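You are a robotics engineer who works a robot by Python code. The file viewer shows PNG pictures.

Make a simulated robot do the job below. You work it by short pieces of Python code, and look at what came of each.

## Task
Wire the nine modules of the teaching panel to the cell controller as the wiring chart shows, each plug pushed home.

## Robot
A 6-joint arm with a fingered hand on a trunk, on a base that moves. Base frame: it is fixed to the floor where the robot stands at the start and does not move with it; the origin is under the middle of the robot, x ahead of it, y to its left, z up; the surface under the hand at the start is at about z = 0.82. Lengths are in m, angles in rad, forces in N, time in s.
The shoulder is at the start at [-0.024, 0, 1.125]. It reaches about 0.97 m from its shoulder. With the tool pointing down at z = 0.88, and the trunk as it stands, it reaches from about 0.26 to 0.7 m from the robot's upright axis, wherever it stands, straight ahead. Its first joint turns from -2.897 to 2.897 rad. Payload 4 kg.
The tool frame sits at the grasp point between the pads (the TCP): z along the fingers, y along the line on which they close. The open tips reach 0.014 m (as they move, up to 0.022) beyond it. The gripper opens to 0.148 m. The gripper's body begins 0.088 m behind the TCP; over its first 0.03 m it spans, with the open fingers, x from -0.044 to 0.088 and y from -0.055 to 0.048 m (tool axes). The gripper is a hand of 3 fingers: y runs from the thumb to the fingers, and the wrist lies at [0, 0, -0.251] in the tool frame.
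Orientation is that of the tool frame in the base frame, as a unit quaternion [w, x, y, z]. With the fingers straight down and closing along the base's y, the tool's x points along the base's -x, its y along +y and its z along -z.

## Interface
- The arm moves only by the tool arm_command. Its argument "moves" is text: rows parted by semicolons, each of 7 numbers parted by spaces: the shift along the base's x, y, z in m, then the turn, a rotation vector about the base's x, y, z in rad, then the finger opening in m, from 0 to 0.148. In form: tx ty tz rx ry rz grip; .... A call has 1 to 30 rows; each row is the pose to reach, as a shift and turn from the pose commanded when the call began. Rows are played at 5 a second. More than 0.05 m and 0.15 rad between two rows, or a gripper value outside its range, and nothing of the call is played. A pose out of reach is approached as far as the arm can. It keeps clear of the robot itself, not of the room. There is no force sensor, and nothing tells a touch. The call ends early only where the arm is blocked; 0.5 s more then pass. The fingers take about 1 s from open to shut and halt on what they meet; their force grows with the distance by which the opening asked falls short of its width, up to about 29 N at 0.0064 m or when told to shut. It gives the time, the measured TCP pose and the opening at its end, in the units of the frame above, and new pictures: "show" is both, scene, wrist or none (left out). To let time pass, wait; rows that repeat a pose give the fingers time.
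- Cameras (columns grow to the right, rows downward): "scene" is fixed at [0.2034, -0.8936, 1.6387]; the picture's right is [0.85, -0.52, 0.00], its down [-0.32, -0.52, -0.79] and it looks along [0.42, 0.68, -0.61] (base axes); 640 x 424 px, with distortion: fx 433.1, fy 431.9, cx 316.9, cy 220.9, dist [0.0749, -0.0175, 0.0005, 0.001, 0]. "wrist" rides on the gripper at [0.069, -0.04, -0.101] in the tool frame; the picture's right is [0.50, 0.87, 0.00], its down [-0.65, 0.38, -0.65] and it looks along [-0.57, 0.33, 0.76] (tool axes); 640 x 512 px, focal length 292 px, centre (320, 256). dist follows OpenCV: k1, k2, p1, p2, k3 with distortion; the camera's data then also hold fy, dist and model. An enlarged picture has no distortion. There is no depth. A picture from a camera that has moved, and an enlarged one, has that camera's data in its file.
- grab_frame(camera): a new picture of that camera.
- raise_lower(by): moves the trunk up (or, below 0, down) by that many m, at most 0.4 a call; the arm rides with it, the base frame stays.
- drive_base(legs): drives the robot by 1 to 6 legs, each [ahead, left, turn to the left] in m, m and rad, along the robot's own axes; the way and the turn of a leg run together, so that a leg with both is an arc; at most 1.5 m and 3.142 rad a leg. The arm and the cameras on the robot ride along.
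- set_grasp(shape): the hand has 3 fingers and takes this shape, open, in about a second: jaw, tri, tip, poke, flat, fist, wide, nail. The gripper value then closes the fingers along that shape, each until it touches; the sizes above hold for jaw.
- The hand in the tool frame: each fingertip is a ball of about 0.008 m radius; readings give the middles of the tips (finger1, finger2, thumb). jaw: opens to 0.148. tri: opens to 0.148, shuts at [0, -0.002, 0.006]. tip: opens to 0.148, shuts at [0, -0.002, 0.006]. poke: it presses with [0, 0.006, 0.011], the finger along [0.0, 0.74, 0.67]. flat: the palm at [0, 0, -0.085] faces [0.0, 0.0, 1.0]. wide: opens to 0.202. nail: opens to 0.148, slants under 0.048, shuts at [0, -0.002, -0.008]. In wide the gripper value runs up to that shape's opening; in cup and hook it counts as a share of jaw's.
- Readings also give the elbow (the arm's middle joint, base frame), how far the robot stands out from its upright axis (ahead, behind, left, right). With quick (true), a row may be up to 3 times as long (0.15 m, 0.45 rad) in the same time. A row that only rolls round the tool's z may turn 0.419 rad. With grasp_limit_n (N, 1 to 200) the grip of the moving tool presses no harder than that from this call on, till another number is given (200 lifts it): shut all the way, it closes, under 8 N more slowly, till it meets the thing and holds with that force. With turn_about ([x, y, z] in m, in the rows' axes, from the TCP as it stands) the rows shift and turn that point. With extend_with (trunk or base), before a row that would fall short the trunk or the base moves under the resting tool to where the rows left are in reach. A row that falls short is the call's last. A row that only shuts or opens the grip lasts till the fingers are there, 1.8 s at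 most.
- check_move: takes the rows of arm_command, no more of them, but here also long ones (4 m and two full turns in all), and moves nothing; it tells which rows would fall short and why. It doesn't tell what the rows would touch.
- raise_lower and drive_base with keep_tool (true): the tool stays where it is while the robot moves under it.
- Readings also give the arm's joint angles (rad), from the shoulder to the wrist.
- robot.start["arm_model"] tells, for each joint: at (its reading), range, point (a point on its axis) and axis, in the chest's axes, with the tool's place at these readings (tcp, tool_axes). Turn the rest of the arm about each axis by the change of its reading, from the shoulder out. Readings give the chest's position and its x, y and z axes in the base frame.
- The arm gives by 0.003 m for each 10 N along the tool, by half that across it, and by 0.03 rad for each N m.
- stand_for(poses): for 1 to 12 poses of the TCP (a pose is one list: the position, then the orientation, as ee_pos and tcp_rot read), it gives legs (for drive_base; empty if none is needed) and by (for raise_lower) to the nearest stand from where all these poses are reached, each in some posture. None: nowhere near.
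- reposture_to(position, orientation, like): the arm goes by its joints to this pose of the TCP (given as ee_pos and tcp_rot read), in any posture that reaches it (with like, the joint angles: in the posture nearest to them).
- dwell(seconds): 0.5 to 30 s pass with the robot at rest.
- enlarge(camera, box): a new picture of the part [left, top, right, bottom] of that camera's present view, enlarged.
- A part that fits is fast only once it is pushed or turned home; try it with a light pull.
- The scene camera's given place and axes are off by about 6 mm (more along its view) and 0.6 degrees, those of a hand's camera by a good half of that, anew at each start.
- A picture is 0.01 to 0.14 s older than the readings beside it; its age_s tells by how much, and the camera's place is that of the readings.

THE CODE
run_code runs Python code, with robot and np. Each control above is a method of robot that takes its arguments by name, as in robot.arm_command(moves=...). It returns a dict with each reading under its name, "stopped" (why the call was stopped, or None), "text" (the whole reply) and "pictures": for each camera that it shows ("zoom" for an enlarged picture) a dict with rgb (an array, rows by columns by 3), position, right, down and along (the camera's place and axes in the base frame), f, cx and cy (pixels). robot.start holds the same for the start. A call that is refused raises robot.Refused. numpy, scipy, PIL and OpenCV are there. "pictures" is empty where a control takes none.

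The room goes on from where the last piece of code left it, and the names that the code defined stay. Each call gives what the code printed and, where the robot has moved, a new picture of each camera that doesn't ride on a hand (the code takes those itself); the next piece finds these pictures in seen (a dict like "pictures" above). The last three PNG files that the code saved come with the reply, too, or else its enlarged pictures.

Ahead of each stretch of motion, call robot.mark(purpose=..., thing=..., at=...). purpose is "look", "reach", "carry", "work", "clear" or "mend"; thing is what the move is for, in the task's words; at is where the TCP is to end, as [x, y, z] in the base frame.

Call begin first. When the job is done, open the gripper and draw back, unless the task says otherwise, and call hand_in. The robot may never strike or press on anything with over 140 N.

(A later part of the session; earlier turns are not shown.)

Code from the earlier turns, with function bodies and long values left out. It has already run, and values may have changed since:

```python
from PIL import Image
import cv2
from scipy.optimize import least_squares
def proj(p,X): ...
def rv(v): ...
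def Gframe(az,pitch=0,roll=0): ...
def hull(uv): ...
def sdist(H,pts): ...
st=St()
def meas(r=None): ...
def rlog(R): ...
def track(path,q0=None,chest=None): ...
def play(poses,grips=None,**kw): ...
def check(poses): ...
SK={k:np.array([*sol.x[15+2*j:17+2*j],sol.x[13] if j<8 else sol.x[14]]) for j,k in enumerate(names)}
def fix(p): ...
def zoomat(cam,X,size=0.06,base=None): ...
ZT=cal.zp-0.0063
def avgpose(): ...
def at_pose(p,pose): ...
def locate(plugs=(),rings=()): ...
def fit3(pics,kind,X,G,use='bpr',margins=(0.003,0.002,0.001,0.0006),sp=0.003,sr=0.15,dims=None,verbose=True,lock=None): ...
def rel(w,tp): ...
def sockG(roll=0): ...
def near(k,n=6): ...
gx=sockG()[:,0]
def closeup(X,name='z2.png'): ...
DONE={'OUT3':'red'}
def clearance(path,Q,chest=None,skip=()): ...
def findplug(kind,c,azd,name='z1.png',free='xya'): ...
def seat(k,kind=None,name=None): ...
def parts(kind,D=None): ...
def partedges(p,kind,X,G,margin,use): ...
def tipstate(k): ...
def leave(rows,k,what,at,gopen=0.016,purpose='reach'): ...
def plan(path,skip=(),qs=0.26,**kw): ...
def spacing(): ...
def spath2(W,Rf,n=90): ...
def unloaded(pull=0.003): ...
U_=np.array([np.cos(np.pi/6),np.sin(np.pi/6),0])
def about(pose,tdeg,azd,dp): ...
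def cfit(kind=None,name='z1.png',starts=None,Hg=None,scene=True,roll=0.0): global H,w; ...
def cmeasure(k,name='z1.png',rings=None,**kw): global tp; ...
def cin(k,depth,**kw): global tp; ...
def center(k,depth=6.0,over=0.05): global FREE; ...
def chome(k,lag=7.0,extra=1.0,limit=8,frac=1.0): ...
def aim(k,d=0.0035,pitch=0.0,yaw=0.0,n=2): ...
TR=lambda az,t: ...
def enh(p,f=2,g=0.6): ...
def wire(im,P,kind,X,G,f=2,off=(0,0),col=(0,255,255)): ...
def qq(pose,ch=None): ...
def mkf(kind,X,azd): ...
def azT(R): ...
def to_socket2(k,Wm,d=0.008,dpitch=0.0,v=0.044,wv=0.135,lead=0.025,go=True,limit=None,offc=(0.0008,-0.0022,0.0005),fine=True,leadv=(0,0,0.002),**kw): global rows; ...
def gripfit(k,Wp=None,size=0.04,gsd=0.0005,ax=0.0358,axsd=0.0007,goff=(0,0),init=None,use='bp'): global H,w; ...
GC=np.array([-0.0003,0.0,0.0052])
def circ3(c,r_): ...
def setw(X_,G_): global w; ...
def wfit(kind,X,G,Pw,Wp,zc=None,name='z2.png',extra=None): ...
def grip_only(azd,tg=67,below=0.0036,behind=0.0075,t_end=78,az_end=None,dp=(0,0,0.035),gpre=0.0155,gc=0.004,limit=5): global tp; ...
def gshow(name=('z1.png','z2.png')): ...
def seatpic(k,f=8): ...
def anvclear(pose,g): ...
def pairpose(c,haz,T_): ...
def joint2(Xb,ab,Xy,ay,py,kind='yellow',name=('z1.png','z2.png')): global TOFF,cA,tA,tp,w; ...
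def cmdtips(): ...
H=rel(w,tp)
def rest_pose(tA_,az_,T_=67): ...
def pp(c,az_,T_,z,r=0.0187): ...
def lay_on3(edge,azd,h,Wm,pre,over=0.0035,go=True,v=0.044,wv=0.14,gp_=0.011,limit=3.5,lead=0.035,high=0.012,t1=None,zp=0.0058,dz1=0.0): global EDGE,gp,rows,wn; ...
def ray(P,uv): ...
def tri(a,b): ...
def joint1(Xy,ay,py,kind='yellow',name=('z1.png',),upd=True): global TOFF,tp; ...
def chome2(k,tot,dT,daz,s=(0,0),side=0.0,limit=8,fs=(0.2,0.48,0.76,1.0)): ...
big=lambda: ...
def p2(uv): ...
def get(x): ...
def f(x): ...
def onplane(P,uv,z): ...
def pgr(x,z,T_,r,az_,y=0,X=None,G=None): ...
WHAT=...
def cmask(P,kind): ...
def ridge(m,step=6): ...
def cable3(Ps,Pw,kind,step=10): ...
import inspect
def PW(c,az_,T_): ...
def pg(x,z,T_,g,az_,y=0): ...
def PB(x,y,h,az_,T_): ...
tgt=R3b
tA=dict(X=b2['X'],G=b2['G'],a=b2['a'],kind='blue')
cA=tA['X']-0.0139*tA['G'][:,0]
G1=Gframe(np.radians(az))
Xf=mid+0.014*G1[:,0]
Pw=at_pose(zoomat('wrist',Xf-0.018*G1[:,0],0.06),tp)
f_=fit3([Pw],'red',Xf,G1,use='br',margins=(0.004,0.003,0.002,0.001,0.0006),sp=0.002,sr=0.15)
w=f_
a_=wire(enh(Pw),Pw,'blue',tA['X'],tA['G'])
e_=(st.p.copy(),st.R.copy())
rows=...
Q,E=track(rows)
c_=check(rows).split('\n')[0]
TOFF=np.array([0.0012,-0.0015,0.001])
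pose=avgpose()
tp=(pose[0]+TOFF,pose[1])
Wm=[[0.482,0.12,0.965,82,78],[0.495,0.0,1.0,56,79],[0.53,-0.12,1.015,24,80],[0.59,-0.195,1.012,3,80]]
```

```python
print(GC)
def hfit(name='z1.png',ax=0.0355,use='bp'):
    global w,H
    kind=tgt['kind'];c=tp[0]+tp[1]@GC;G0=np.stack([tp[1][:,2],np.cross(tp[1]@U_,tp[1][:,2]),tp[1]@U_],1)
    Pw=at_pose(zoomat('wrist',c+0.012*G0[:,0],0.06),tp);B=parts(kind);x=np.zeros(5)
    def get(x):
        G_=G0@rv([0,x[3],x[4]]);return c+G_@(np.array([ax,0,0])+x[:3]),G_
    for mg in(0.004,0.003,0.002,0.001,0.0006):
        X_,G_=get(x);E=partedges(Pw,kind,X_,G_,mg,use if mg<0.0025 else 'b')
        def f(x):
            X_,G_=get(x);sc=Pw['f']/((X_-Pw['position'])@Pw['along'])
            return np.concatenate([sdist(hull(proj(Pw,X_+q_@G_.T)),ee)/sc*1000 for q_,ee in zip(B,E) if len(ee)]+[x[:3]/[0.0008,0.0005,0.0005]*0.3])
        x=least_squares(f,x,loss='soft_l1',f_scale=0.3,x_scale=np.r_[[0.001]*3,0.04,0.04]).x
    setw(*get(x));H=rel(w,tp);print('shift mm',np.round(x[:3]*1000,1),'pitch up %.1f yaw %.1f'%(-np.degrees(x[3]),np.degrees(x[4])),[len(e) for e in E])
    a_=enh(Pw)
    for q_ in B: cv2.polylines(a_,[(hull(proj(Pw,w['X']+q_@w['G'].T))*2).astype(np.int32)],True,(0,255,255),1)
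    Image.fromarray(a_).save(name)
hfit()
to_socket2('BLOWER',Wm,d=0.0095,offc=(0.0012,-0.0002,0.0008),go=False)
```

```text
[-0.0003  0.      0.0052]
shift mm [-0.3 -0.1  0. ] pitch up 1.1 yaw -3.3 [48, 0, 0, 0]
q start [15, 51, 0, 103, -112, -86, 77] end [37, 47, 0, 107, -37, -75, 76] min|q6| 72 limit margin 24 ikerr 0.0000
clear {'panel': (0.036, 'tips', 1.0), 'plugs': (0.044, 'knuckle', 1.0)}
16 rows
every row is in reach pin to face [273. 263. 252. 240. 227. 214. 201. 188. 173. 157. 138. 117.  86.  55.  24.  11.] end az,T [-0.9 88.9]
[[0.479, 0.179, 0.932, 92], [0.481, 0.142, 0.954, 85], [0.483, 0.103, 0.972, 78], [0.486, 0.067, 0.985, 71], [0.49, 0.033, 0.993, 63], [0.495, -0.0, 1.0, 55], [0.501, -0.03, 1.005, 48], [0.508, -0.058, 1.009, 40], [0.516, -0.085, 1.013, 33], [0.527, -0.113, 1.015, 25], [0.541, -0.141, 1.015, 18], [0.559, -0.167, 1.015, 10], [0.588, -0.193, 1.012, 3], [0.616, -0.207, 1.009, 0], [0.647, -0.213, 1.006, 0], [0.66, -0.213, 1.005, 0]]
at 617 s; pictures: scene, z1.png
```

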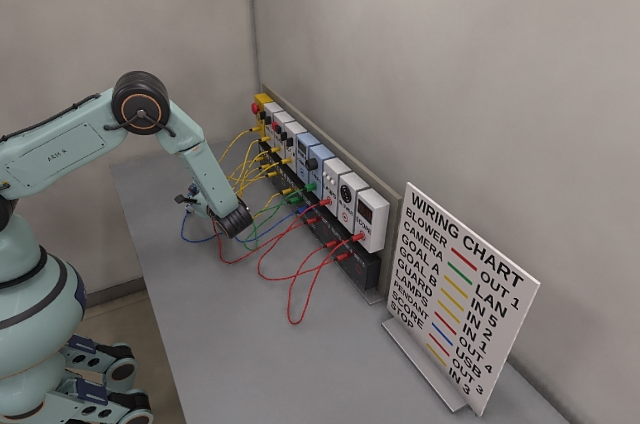

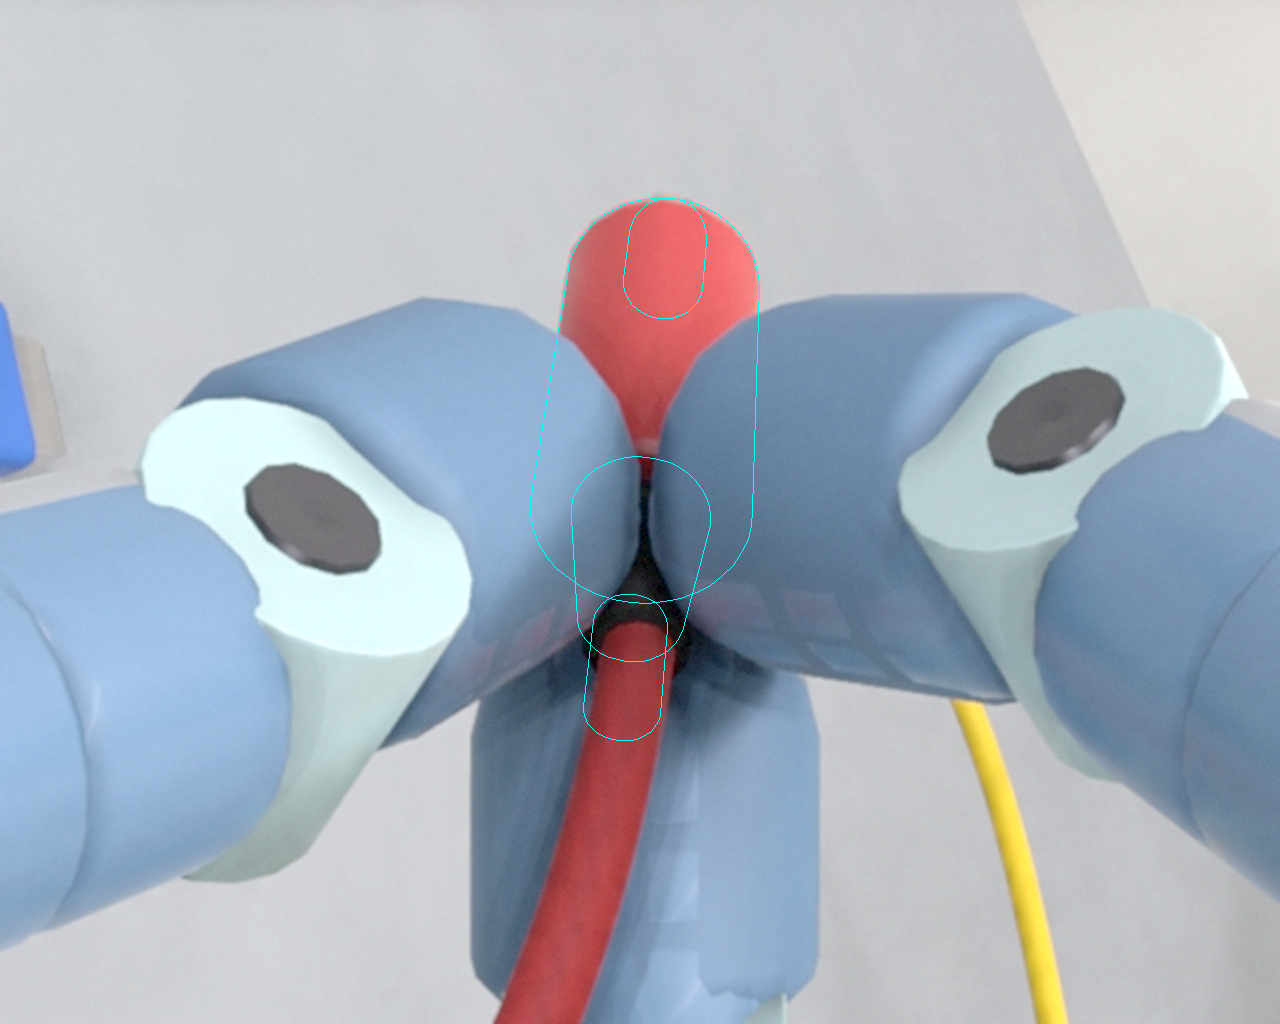

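```python
k='BLOWER'
e=to_socket2(k,Wm,d=0.0095,offc=(0.0012,-0.0002,0.0008),v=0.042,wv=0.13)
Image.fromarray(enh(fix(zoomat('scene',np.array([0.6,-0.12,ZT+0.09]),0.4)))).save('z3.png')
```

```text
q start [15, 51, 0, 103, -112, -86, 77] end [37, 47, 0, 107, -37, -75, 76] min|q6| 72 limit margin 24 ikerr 0.0000
clear {'panel': (0.036, 'tips', 1.0), 'plugs': (0.044, 'knuckle', 1.0)}
17 rows
every row is in reach pin to face [273. 264. 254. 243. 231. 219. 207. 194. 181. 167. 151. 133. 112.  80.  53.  23.  11.] end az,T [-0.9 88.9]
t 621.0 stopped: None pos [ 0.6593 -0.2149  1.0058] err mm [-1.  -1.6  0.7] deg [0.38 0.19 0.32] gap 0.0039 q [37, 46, 0, 107, -38, -75, 76]
[[0.0084, 0.005, 0.0052], [-0.0098, 0.0052, 0.006], [-0.0003, -0.0094, 0.0055]] spacing 17.4
true [ 0.6588 -0.214   1.0068] true-cmd mm [-1.51 -0.64  1.69] [0.22 0.17 0.28] 6
scores [60, 59, 59, 58, 58, 58] in hand: pitch up 3.7 yaw -1.6 world az -2.3 pitch 2.5 [[41, 0, 0, 0], [72, 24, 0, 0]] sd [0.16 0.1  0.11]
tips rel plug mm [[-35.2, 1.9, 10.1], [-35.2, -7.3, -5.7], [-36.1, 10.1, -4.6]]
TIP rel socket mm [-11.55  -0.92   2.72] front gap 20.84 roll,pitch(down+),yaw [ 0.  -2.5  2. ] [-52.8  -2.4   0.9]
at 621 s; pictures: scene, z1.png, z2.png, z3.png
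```

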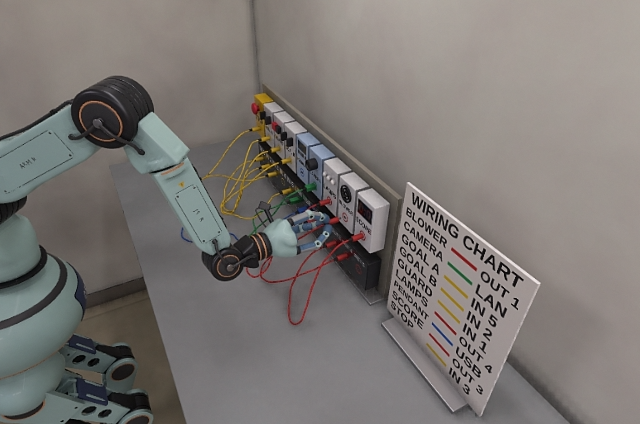

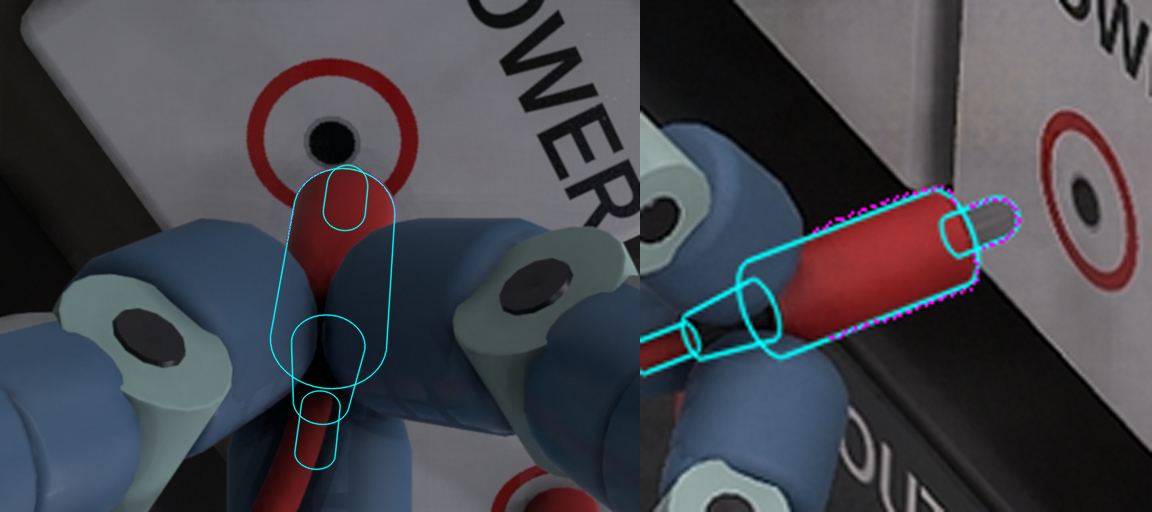

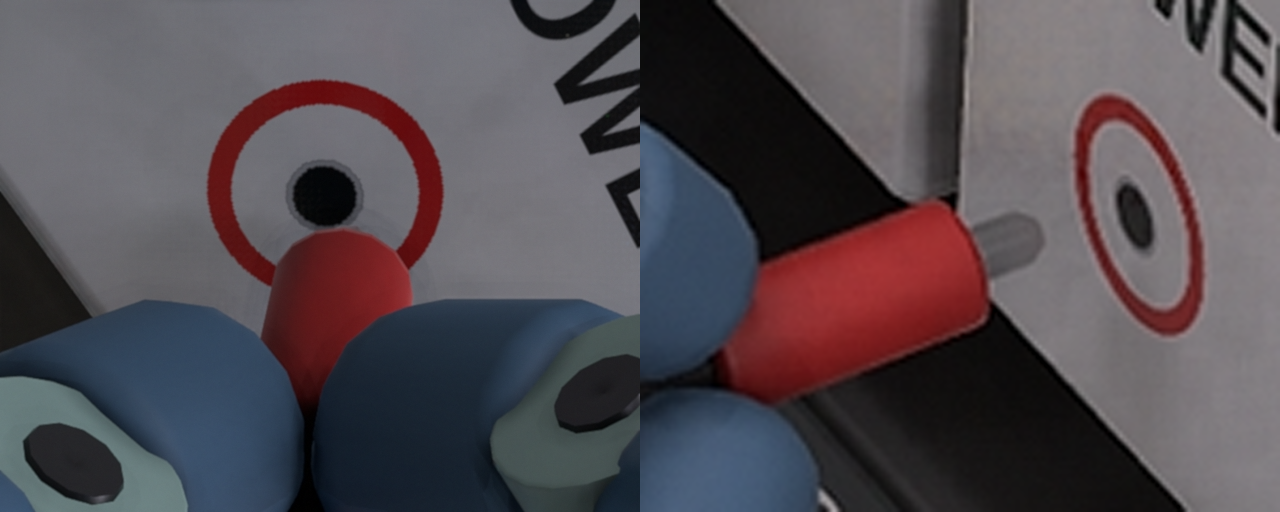

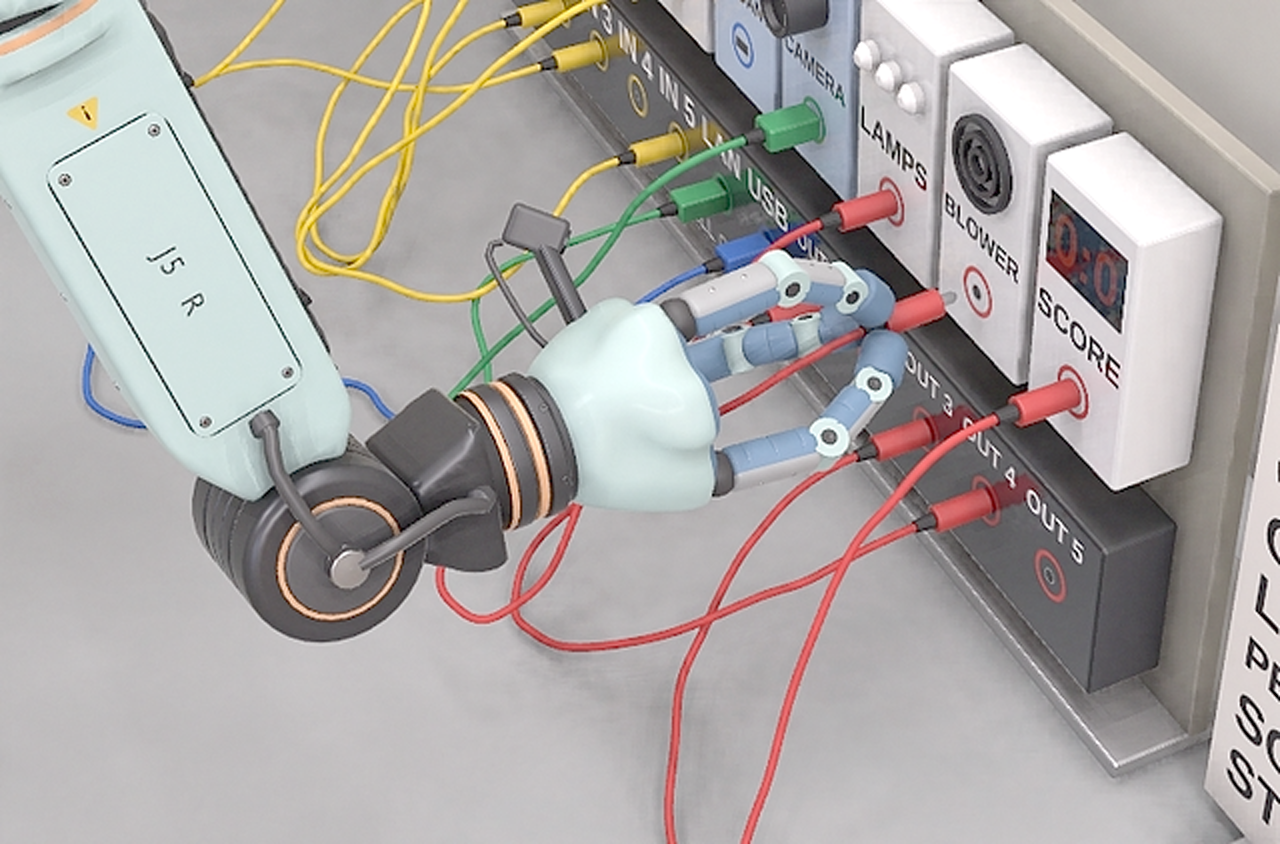

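```python
aim(k,0.0033,pitch=1.5,yaw=0.5);e=cmeasure(k);closeup(SK[k]-0.012*gx)
```

```text
t 622.0 stopped: None pos [ 0.6686 -0.2119  1.0046] err mm [-0.1 -0.2  1.3] deg [-0.26 -0.1   0.55] gap 0.0045 q [36, 46, 0, 107, -35, -73, 75]
[[0.0074, 0.005, 0.005], [-0.0098, 0.0052, 0.006], [-0.0003, -0.0094, 0.0055]]
true [ 0.668  -0.2124  1.005 ] true-cmd mm [-0.65 -0.64  1.74] [-0.25 -0.01  0.35] 6
scores [77, 77, 75, 75, 74, 71] in hand: pitch up 3.9 yaw -0.3 world az -2.4 pitch 1.9 [[43, 6, 0, 0], [72, 22, 0, 0]] sd [0.11 0.09 0.1 ]
tips rel plug mm [[-35.2, 1.0, 9.6], [-35.1, -7.8, -5.3], [-35.7, 9.6, -4.3]]
TIP rel socket mm [-2.68  1.62  0.01] front gap 11.97 roll,pitch(down+),yaw [-0.2 -1.9  1.9] [-43.9   0.3  -1.4]
at 622 s; pictures: scene, z1.png, z2.png
```

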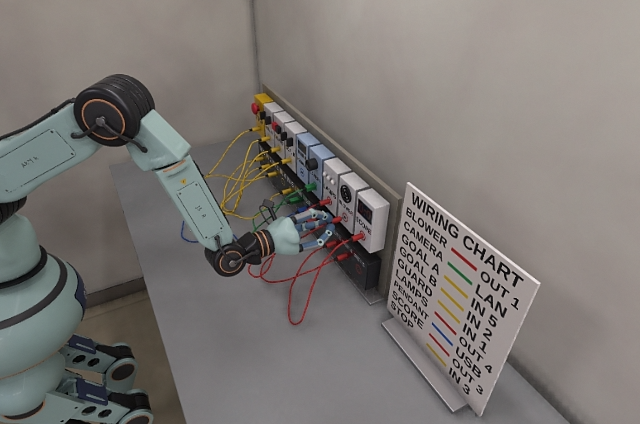

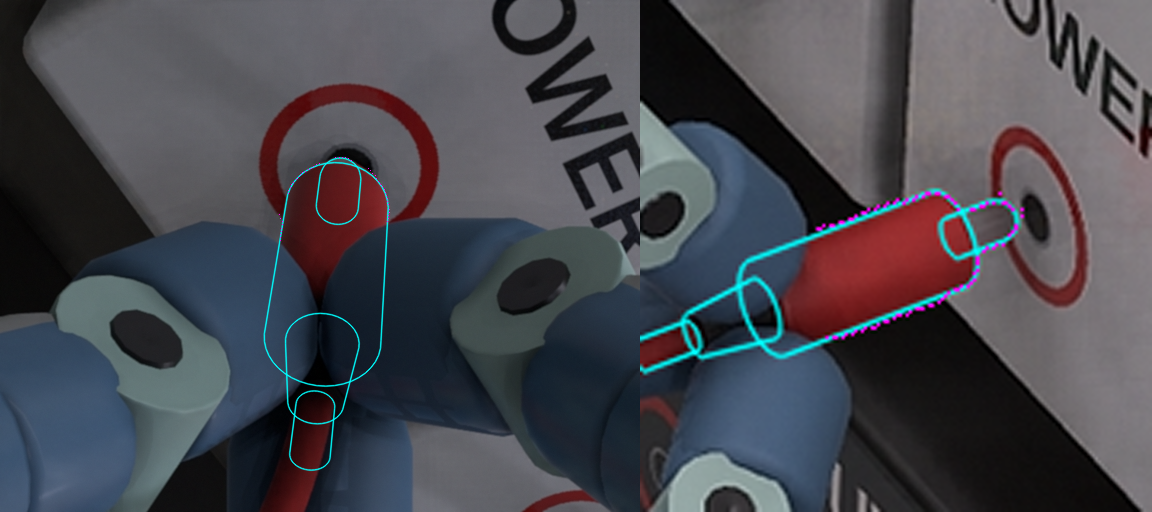

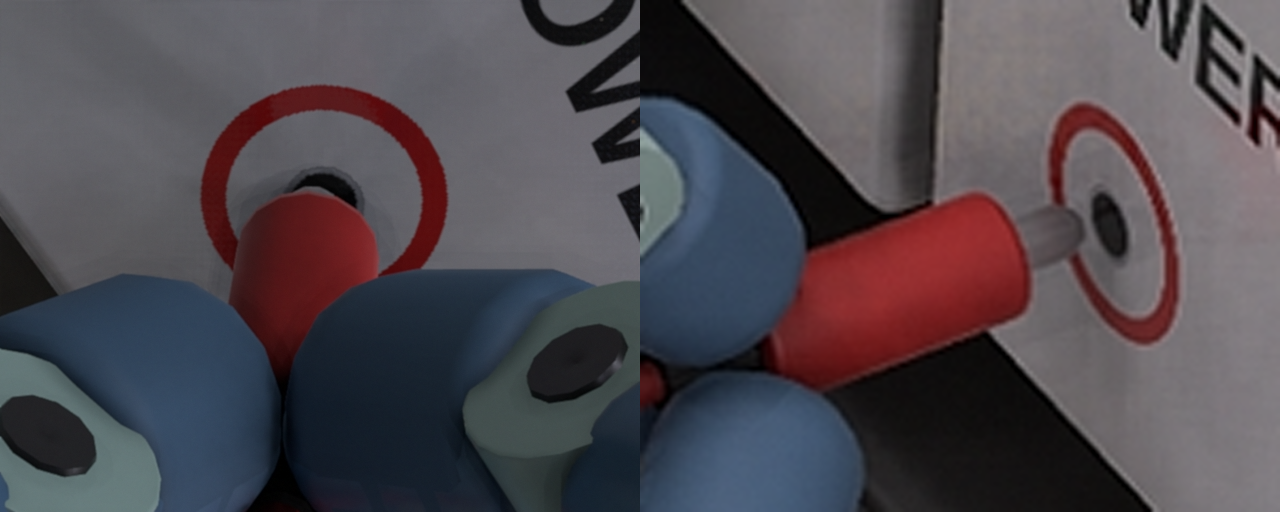

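```python
center(k,5.5,over=0.1)
```

```text
t 623.2 stopped: None pos [ 0.6755 -0.2142  1.0042] err mm [-1.2 -0.6  0.5] deg [-0.17 -0.04  0.45] gap 0.0044 q [36, 47, 0, 105, -35, -73, 76]
[[0.0074, 0.005, 0.005], [-0.0094, 0.0052, 0.0057], [0.0005, -0.0104, 0.0057]]
true [ 0.6746 -0.2138  1.0044] true-cmd mm [-2.1  -0.11  0.68] [-0.2  -0.02  0.36] 6
true [ 0.6746 -0.2138  1.0044] true-cmd mm [-2.1  -0.1   0.68] [-0.2  -0.02  0.36] 6
red front [ 0.7147 -0.2178  1.0056] az -11.3 pitch 13.1 roll 0.8 res 0.11 [[40, 0, 0, 0], [65, 0, 0, 0]] sd mm [0.29 0.13 0.13] deg [0.  0.9 0.7] {}
tips rel plug mm [[-32.2, -3.4, 15.2], [-33.9, -12.1, 0.9], [-36.6, 6.1, 2.0]]
TIP rel socket mm [ 3.18 -1.51  2.05] front gap 5.81 roll,pitch(down+),yaw [ -0.  -13.1  -7. ]
lag 1.5 (array([ 3.1815, -1.5149,  2.0526]), array([-36.7382,   3.4546,  -7.2968]))
at 623 s; pictures: scene, z1.png, z2.png
```

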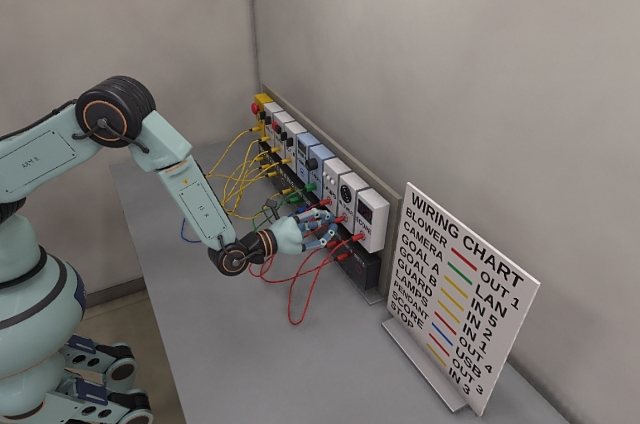

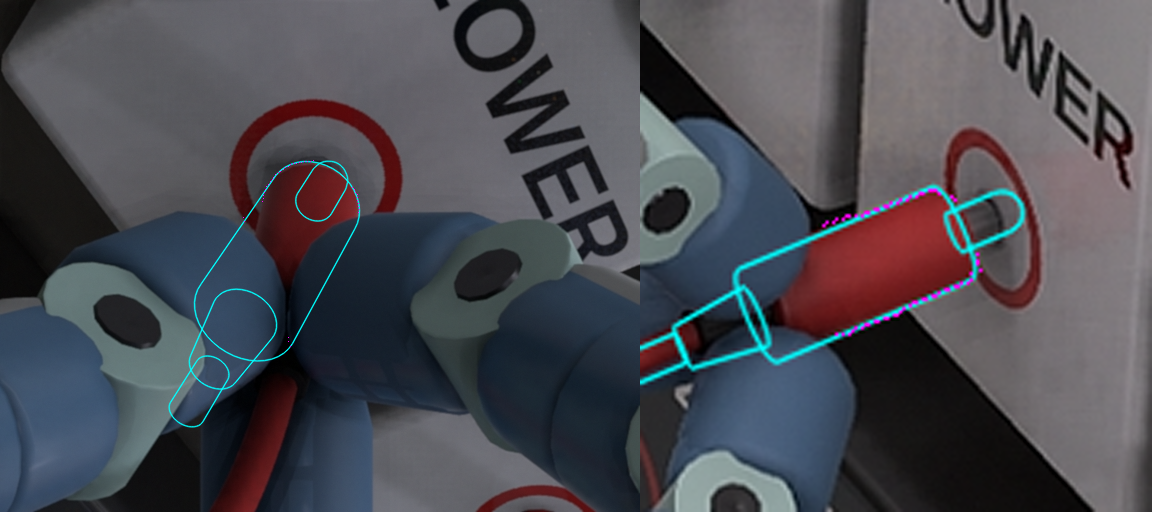

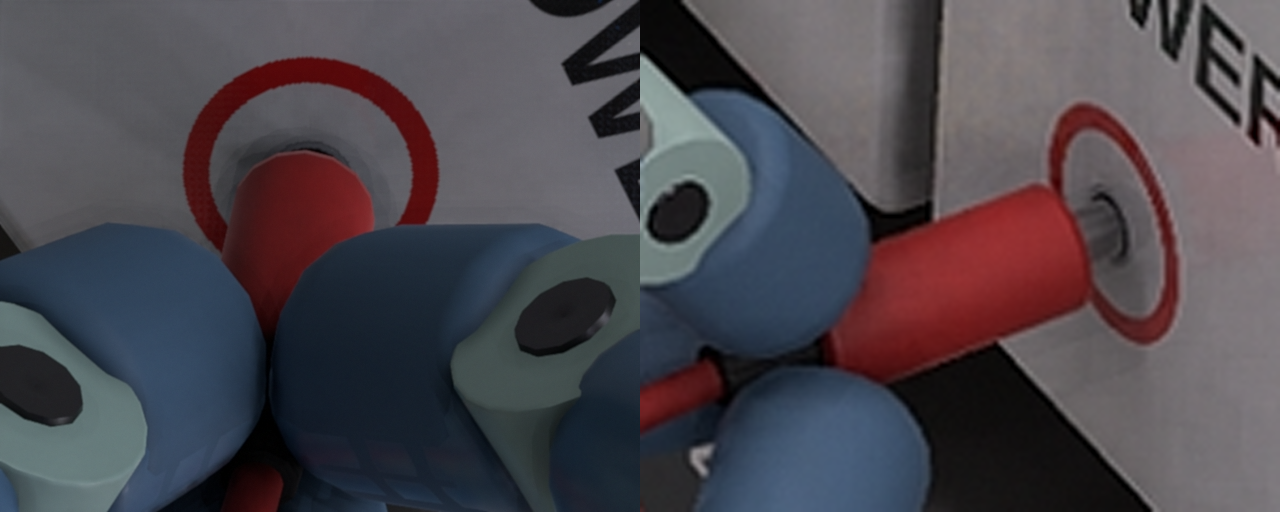

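```python
G=sockG();gc=G.T@(tp[0]+tp[1]@GC-SK[k])*1000;print('grip centre',gc)
dirv=np.array([0.0,0,0])-gc*0.001;dirv=G@dirv/np.linalg.norm(dirv);Gn=Gframe(np.arctan2(dirv[1],dirv[0]),np.arcsin(dirv[2]));setw(SK[k]-0.0058*dirv,Gn);print(tipstate(k))
st.g=0.0;chome(k)
```

```text
grip centre [-40.8897   0.7136  -1.7225]
(array([ 3.4964, -0.061 ,  0.1473]), array([-37.7608,   0.659 ,  -1.5907]))
advance 12.6 tail [-0.7  1.6] side 1.0
t 624.4 stopped: None pos [ 0.6827 -0.2143  1.0055] err mm [-6.6 -0.   0.2] deg [-0.19  0.04  0.43] gap 0.0047 q [35, 47, 0, 104, -35, -71, 76]
[[0.0082, 0.0041, 0.0053], [-0.0086, 0.0059, 0.0044], [0.0, -0.0091, 0.0058]]
true [ 0.682  -0.2145  1.0062] true-cmd mm [-7.32 -0.29  0.93] [-0.19 -0.01  0.25] 6
true [ 0.682  -0.2145  1.0062] true-cmd mm [-7.32 -0.3   0.93] [-0.19 -0.01  0.25] 6
red front [ 0.7208 -0.218   1.0057] az -5.3 pitch 1.8 roll 0.0 res 0.04 [[41, 0, 0, 0], [66, 0, 0, 0]] sd mm [0.14 0.14 0.11] deg [0.  1.5 1.8] {}
tips rel plug mm [[-33.0, 0.7, 10.5], [-34.3, -9.3, -3.1], [-33.8, 8.0, -3.2]]
TIP rel socket mm [ 9.56 -0.35  0.33] front gap -0.26 roll,pitch(down+),yaw [-0.  -1.8 -1.1]
lag 6.7 (array([ 9.5573, -0.3501,  0.3348]), array([-31.7155,   0.4343,  -0.9421]))
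at 624 s; pictures: scene, z1.png, z2.png
```

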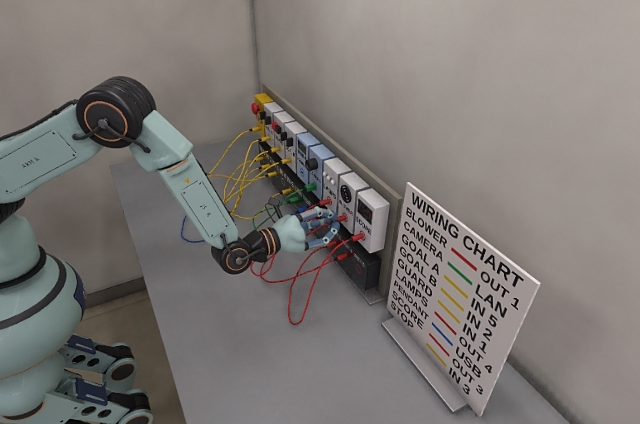

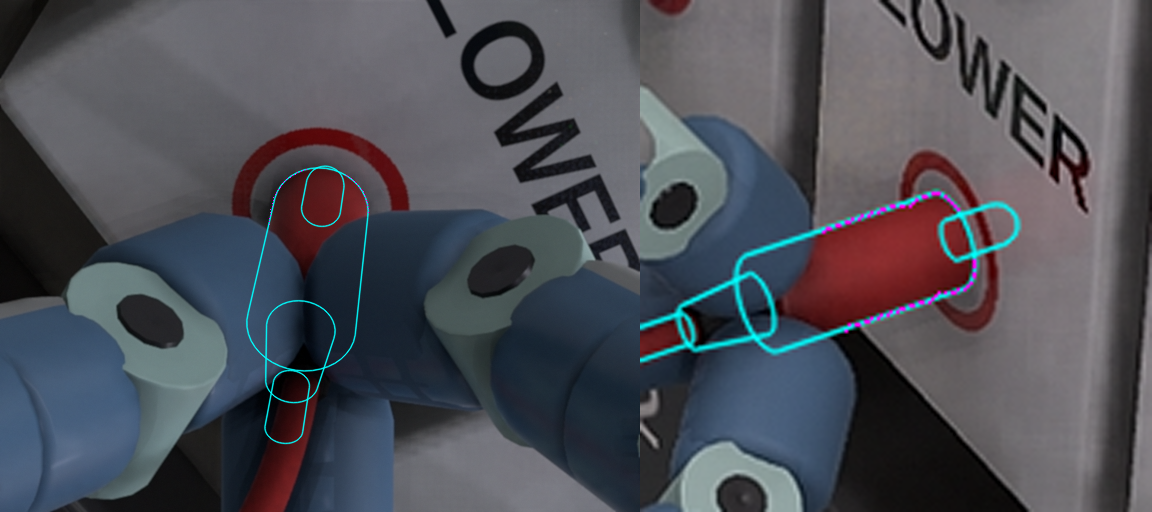

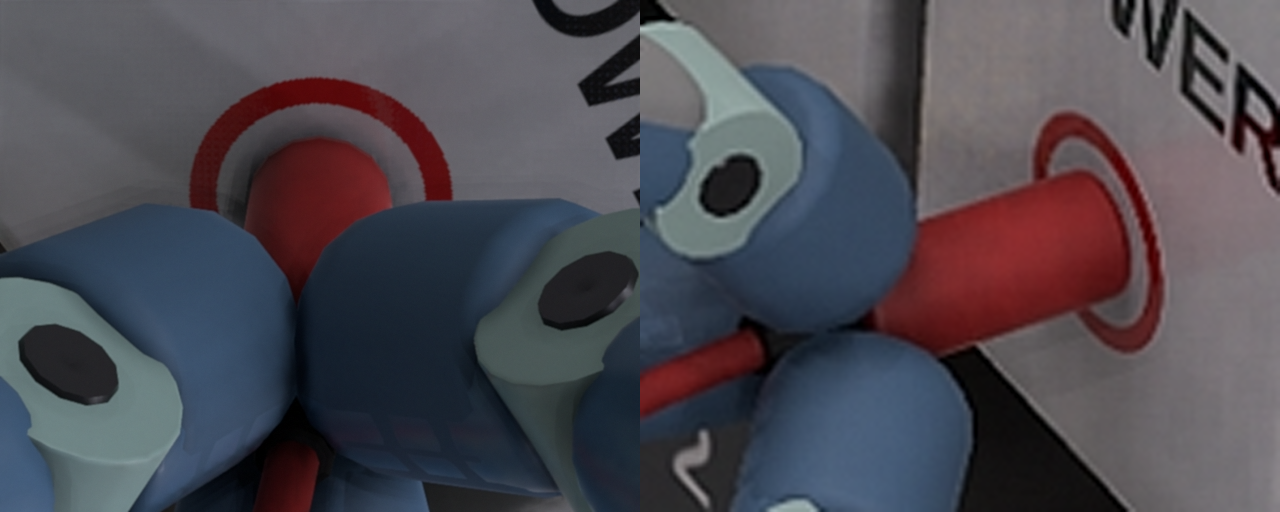

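```python
ids=[i for i,(r,p_,R_) in enumerate(st.log) if np.linalg.norm(p_-SK['USB'])<0.05]
print(ids)
i0=ids[0]
for r,p_,R_ in st.log[i0-6:ids[-1]+2]:
    ft=np.array(r['fingertips']);sp_=np.linalg.norm(ft[1]-ft[2])*1000;pm,Rm=meas(r)
    print('t %.1f'%r['time'],'az %.1f T %.1f'%azT(R_),np.round(p_,4),'rel',np.round(sockG().T@(p_-SK['USB'])*1000,1),'err',np.round((pm-p_)*1000,1),np.round(np.linalg.norm(ft[:,:2],axis=1)*1000,1),np.round(ft[:,2]*1000,1),'%.1f'%sp_,r['finger_gap'])
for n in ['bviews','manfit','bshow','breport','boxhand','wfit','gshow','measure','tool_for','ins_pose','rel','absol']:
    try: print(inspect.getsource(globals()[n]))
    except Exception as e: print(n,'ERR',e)
```

```text
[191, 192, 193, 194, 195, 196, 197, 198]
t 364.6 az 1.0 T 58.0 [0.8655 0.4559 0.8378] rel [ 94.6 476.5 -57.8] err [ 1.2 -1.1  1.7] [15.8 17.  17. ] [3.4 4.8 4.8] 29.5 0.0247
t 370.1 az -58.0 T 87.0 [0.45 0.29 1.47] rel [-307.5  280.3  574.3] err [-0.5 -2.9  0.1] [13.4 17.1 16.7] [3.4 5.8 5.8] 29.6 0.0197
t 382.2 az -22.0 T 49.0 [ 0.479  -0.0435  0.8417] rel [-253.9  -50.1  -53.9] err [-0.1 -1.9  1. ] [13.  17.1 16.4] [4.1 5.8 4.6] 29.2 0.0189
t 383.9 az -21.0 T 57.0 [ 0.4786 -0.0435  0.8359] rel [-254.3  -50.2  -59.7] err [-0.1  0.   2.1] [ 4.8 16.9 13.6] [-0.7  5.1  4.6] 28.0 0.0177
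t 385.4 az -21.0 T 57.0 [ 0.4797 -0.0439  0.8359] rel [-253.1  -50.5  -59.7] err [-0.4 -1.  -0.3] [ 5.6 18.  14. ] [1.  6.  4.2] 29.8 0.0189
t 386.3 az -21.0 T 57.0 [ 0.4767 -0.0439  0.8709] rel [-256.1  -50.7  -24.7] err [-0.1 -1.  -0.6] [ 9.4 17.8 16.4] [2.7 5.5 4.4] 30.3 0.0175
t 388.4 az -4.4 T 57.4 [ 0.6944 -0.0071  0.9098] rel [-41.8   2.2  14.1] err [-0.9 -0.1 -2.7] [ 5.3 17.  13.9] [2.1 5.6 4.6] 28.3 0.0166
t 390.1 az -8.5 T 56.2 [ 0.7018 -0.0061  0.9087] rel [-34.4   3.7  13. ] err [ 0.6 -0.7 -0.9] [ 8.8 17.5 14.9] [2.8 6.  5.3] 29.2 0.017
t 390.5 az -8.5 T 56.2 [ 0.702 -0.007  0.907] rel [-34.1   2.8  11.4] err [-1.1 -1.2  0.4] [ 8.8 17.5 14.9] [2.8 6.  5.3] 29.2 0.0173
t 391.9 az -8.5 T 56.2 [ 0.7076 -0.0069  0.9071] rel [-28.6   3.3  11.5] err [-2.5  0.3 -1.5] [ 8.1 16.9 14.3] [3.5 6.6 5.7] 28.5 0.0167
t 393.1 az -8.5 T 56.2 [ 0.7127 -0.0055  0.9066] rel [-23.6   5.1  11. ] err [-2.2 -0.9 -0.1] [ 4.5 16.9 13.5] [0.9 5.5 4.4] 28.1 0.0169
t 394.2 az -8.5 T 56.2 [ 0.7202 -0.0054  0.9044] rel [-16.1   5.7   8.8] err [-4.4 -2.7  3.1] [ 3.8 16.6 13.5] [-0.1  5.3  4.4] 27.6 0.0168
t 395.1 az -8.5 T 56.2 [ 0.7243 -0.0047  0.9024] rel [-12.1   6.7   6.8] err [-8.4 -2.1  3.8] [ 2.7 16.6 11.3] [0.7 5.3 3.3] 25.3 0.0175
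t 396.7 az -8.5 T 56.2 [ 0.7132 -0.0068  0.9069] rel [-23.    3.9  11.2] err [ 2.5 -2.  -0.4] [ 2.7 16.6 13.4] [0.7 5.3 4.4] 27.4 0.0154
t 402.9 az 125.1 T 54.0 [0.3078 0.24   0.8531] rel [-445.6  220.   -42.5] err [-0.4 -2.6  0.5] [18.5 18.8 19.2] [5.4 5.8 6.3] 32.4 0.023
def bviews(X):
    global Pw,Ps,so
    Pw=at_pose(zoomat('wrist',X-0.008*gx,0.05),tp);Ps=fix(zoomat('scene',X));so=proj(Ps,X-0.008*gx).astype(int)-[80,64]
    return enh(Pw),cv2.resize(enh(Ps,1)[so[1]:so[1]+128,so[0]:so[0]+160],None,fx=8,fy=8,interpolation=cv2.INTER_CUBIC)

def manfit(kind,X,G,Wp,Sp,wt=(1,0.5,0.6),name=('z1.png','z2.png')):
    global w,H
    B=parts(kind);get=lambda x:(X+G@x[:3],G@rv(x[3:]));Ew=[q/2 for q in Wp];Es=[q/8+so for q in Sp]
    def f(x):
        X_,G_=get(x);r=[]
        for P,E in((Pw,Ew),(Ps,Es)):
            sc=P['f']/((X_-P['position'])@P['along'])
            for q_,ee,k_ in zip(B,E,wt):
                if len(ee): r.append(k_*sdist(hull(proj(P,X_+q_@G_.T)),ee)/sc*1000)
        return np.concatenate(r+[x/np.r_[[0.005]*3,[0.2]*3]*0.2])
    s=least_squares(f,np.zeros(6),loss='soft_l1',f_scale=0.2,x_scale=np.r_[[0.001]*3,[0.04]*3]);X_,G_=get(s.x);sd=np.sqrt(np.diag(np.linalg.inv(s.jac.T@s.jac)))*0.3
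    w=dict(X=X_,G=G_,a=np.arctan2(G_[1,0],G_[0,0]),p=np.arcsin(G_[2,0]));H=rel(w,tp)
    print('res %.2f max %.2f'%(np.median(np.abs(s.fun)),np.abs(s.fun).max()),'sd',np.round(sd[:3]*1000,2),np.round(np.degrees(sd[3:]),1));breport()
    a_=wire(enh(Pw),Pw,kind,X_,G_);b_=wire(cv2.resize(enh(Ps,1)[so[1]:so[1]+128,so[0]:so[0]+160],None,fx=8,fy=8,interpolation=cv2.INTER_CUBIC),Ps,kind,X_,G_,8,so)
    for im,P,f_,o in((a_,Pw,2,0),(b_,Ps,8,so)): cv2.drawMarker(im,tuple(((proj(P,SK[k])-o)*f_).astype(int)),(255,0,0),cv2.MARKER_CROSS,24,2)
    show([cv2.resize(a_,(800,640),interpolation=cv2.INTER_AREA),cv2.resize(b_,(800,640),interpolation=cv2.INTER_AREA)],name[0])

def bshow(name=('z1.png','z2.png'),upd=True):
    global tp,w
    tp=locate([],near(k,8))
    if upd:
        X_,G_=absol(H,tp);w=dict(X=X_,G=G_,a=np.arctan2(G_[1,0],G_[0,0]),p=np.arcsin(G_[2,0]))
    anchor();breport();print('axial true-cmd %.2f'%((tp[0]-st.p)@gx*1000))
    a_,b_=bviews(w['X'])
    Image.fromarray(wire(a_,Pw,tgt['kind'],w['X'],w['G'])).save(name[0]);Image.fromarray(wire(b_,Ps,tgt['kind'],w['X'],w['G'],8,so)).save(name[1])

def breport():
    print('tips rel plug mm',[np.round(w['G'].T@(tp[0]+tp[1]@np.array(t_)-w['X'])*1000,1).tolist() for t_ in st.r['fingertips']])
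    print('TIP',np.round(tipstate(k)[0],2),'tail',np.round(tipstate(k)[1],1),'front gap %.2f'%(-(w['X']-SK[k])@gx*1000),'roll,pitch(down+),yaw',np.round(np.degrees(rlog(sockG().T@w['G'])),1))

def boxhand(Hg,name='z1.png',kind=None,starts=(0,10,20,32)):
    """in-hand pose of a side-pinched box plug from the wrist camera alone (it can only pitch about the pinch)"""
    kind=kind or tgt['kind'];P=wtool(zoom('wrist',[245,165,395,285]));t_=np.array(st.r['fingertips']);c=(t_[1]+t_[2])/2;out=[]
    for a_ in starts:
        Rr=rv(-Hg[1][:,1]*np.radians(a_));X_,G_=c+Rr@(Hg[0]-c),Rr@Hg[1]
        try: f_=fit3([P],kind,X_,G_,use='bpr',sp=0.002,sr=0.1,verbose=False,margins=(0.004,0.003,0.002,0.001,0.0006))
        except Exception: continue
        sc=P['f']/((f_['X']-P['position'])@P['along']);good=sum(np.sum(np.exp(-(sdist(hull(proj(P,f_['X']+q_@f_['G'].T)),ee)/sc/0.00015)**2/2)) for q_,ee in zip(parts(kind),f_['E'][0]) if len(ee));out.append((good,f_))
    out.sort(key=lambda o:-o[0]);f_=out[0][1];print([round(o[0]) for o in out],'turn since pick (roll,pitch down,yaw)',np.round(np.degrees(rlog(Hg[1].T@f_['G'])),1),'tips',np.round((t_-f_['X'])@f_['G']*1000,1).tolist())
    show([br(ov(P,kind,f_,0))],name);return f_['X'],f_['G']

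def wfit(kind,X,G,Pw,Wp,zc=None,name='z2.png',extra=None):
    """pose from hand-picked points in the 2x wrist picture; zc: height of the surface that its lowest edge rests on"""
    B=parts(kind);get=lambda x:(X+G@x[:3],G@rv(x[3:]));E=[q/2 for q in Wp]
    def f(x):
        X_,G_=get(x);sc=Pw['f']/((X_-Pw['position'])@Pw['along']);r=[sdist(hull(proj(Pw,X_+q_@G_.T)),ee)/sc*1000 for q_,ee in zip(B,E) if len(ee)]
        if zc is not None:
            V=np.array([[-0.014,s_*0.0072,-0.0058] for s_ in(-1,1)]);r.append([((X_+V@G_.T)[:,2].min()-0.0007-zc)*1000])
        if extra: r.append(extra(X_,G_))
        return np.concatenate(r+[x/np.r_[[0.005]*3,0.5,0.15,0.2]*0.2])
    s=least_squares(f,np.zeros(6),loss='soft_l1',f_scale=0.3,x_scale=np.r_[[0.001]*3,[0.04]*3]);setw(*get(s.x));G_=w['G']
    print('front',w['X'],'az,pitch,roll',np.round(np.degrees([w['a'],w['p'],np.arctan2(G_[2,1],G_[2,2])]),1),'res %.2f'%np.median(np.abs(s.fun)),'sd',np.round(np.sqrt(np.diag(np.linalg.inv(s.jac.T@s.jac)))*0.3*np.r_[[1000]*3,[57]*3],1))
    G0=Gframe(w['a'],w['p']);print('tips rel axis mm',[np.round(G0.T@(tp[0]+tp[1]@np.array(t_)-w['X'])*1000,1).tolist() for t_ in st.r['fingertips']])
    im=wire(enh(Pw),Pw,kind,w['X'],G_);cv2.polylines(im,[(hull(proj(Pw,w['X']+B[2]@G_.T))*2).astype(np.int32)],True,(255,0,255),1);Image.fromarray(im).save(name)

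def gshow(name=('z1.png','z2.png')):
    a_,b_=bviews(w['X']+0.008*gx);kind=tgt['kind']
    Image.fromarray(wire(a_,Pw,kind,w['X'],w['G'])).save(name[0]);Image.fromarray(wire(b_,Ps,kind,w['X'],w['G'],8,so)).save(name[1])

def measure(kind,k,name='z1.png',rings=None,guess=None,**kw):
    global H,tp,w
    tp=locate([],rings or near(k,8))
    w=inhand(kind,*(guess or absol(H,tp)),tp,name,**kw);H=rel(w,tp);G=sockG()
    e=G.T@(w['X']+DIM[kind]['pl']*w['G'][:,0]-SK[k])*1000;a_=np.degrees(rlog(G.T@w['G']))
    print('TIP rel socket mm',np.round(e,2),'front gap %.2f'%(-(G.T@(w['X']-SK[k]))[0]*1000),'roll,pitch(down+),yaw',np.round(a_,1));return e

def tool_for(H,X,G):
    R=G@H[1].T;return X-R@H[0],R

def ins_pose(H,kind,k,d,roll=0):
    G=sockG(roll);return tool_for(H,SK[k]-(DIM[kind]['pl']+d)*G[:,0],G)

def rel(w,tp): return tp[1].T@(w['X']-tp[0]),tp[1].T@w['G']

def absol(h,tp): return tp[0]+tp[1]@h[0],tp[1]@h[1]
at 624 s; pictures: none, as the robot has not moved
```

```python
DONE['BLOWER']='red'
b_=findplug('blue',cA[:2],51.6,name='z1.png');tB=dict(X=b_['X'],G=b_['G'],a=b_['a'],kind='blue');AZB=np.degrees(tB['a']);TB=55
gpb=pp(tB['X']-0.0215*tB['G'][:,0],AZB,TB,0.0075);hov=gpb[0]+[0,0,0.016]-np.array([0.0012,-0.001,0.001])
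a0=unloaded(0.002);az0,T0=azT(a0[1]);dR=rlog(TR(np.radians(az0),np.radians(T0)).T@a0[1])
W=[list(a0[0])+[az0,T0],list(a0[0]-0.05*gx+[0,0,0.008])+[az0,T0-2],[0.565,-0.155,1.04,8,78],[0.505,0.0,1.015,30,66],[0.468,0.16,0.94,46,58],list(hov+[-0.004,-0.012,0.03])+[AZB-0.5,TB],list(hov)+[AZB,TB]]
path=spath2(W,TR);n=len(path);path=[(p_,R_@rv(dR*max(0,1-i/(0.3*n)))) for i,(p_,R_) in enumerate(path)]
rows=plan(path,skip=['BLOWER'],v=0.045,w=0.14,qs=0.27);c_=check([a0]+rows[:-1]+[gpb]).split('\n')[0];print(c_);print([np.round(p_,3).tolist() for p_,R_ in rows])
```

```text
blue front [0.439  0.2278 0.8274] az 87.8 pitch 0.0 roll -0.0 res 0.05 [[14, 0, 0, 0]] sd mm [0.55 0.21 0.01] deg [0.  0.  1.8] {}
q start [35, 47, 0, 105, -34, -72, 76] end [11, 43, 0, 121, -104, -58, 70] min|q6| 57 limit margin 4 ikerr 0.0000
clear {'panel': (0.017, 'tips', 0.0), 'board': (0.057, 'tips', 0.0), 'plugs': (0.035, 'knuckle', 0.0), 'table': (0.048, 'palm', 1.0)}
19 rows
every row is in reach
[[0.659, -0.215, 1.008], [0.617, -0.206, 1.017], [0.585, -0.181, 1.031], [0.56, -0.147, 1.042], [0.539, -0.11, 1.043], [0.523, -0.07, 1.037], [0.511, -0.03, 1.025], [0.503, 0.011, 1.011], [0.498, 0.051, 0.996], [0.493, 0.091, 0.98], [0.484, 0.129, 0.961], [0.467, 0.161, 0.939], [0.457, 0.171, 0.929], [0.451, 0.177, 0.922], [0.445, 0.181, 0.915], [0.439, 0.186, 0.907], [0.435, 0.192, 0.895], [0.435, 0.204, 0.866], [0.437, 0.209, 0.854]]
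at 624 s; pictures: scene, z1.png
```

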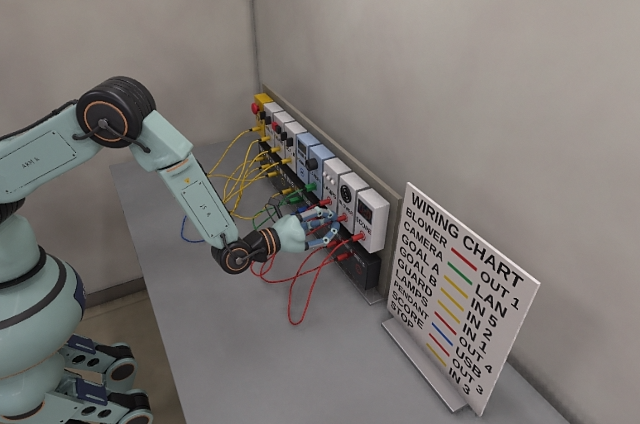

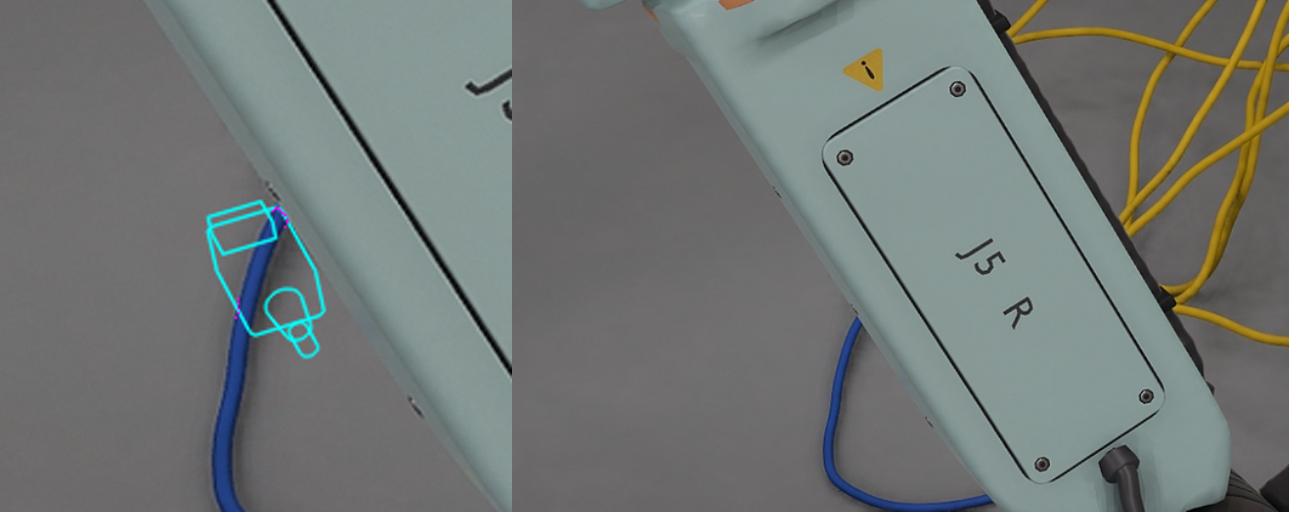

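```python
tB=dict(tA);AZB=np.degrees(tB['a']);TB=55
gpb=pp(tB['X']-0.0215*tB['G'][:,0],AZB,TB,0.0075);hov=gpb[0]+[0,0,0.018]-np.array([0.0012,-0.001,0.001])
W=[list(a0[0])+[az0,T0],list(a0[0]-0.05*gx+[0,0,0.008])+[az0,T0-2],[0.568,-0.155,1.04,9,78],[0.51,0.0,1.015,32,65],[0.472,0.16,0.94,47,57],list(hov+[-0.002,-0.012,0.028])+[AZB-0.5,TB],list(hov)+[AZB,TB]]
path=spath2(W,TR);n=len(path);path=[(p_,R_@rv(dR*max(0,1-i/(0.3*n)))) for i,(p_,R_) in enumerate(path)]
rows=plan(path,skip=['BLOWER'],v=0.045,w=0.14,qs=0.27);c_=check([a0]+rows[:-1]+[gpb]).split('\n')[0];print(c_)
if 'every row' in c_:
    WHAT='blue plug for PENDANT'
    leave(rows,'BLOWER',WHAT,gpb[0],gopen=0.028)
    seat('BLOWER',name='z1.png');Image.fromarray(enh(fix(zoomat('scene',np.array([0.58,0.0,ZT+0.07]),0.55)))).save('z2.png');closeup(cA,'z3.png')
```

```text
q start [35, 47, 0, 105, -34, -72, 76] end [-2, 41, 0, 138, -46, -59, 54] min|q6| 56 limit margin 5 ikerr 0.0000
clear {'panel': (0.017, 'tips', 0.0), 'board': (0.057, 'tips', 0.0), 'plugs': (0.035, 'knuckle', 0.0), 'table': (0.05, 'palm', 1.0)}
16 rows
every row is in reach
t 625.3 stopped: None pos [ 0.6814 -0.213   1.0057] err mm [1.3 1.7 0.4] deg [-0.17 -0.04  0.45] gap 0.0034 q [35, 47, 0, 105, -35, -72, 76]
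t 629.7 stopped: None pos [0.4657 0.2571 0.8577] err mm [0.7 1.3 1.8] deg [ 0.01 -0.09  0.26] gap 0.029 q [-2, 40, 0, 138, -47, -59, 54]
BLOWER front gap mm -0.00 [103, 0, 4, 0]
at 630 s; pictures: scene, z1.png, z2.png, z3.png
```

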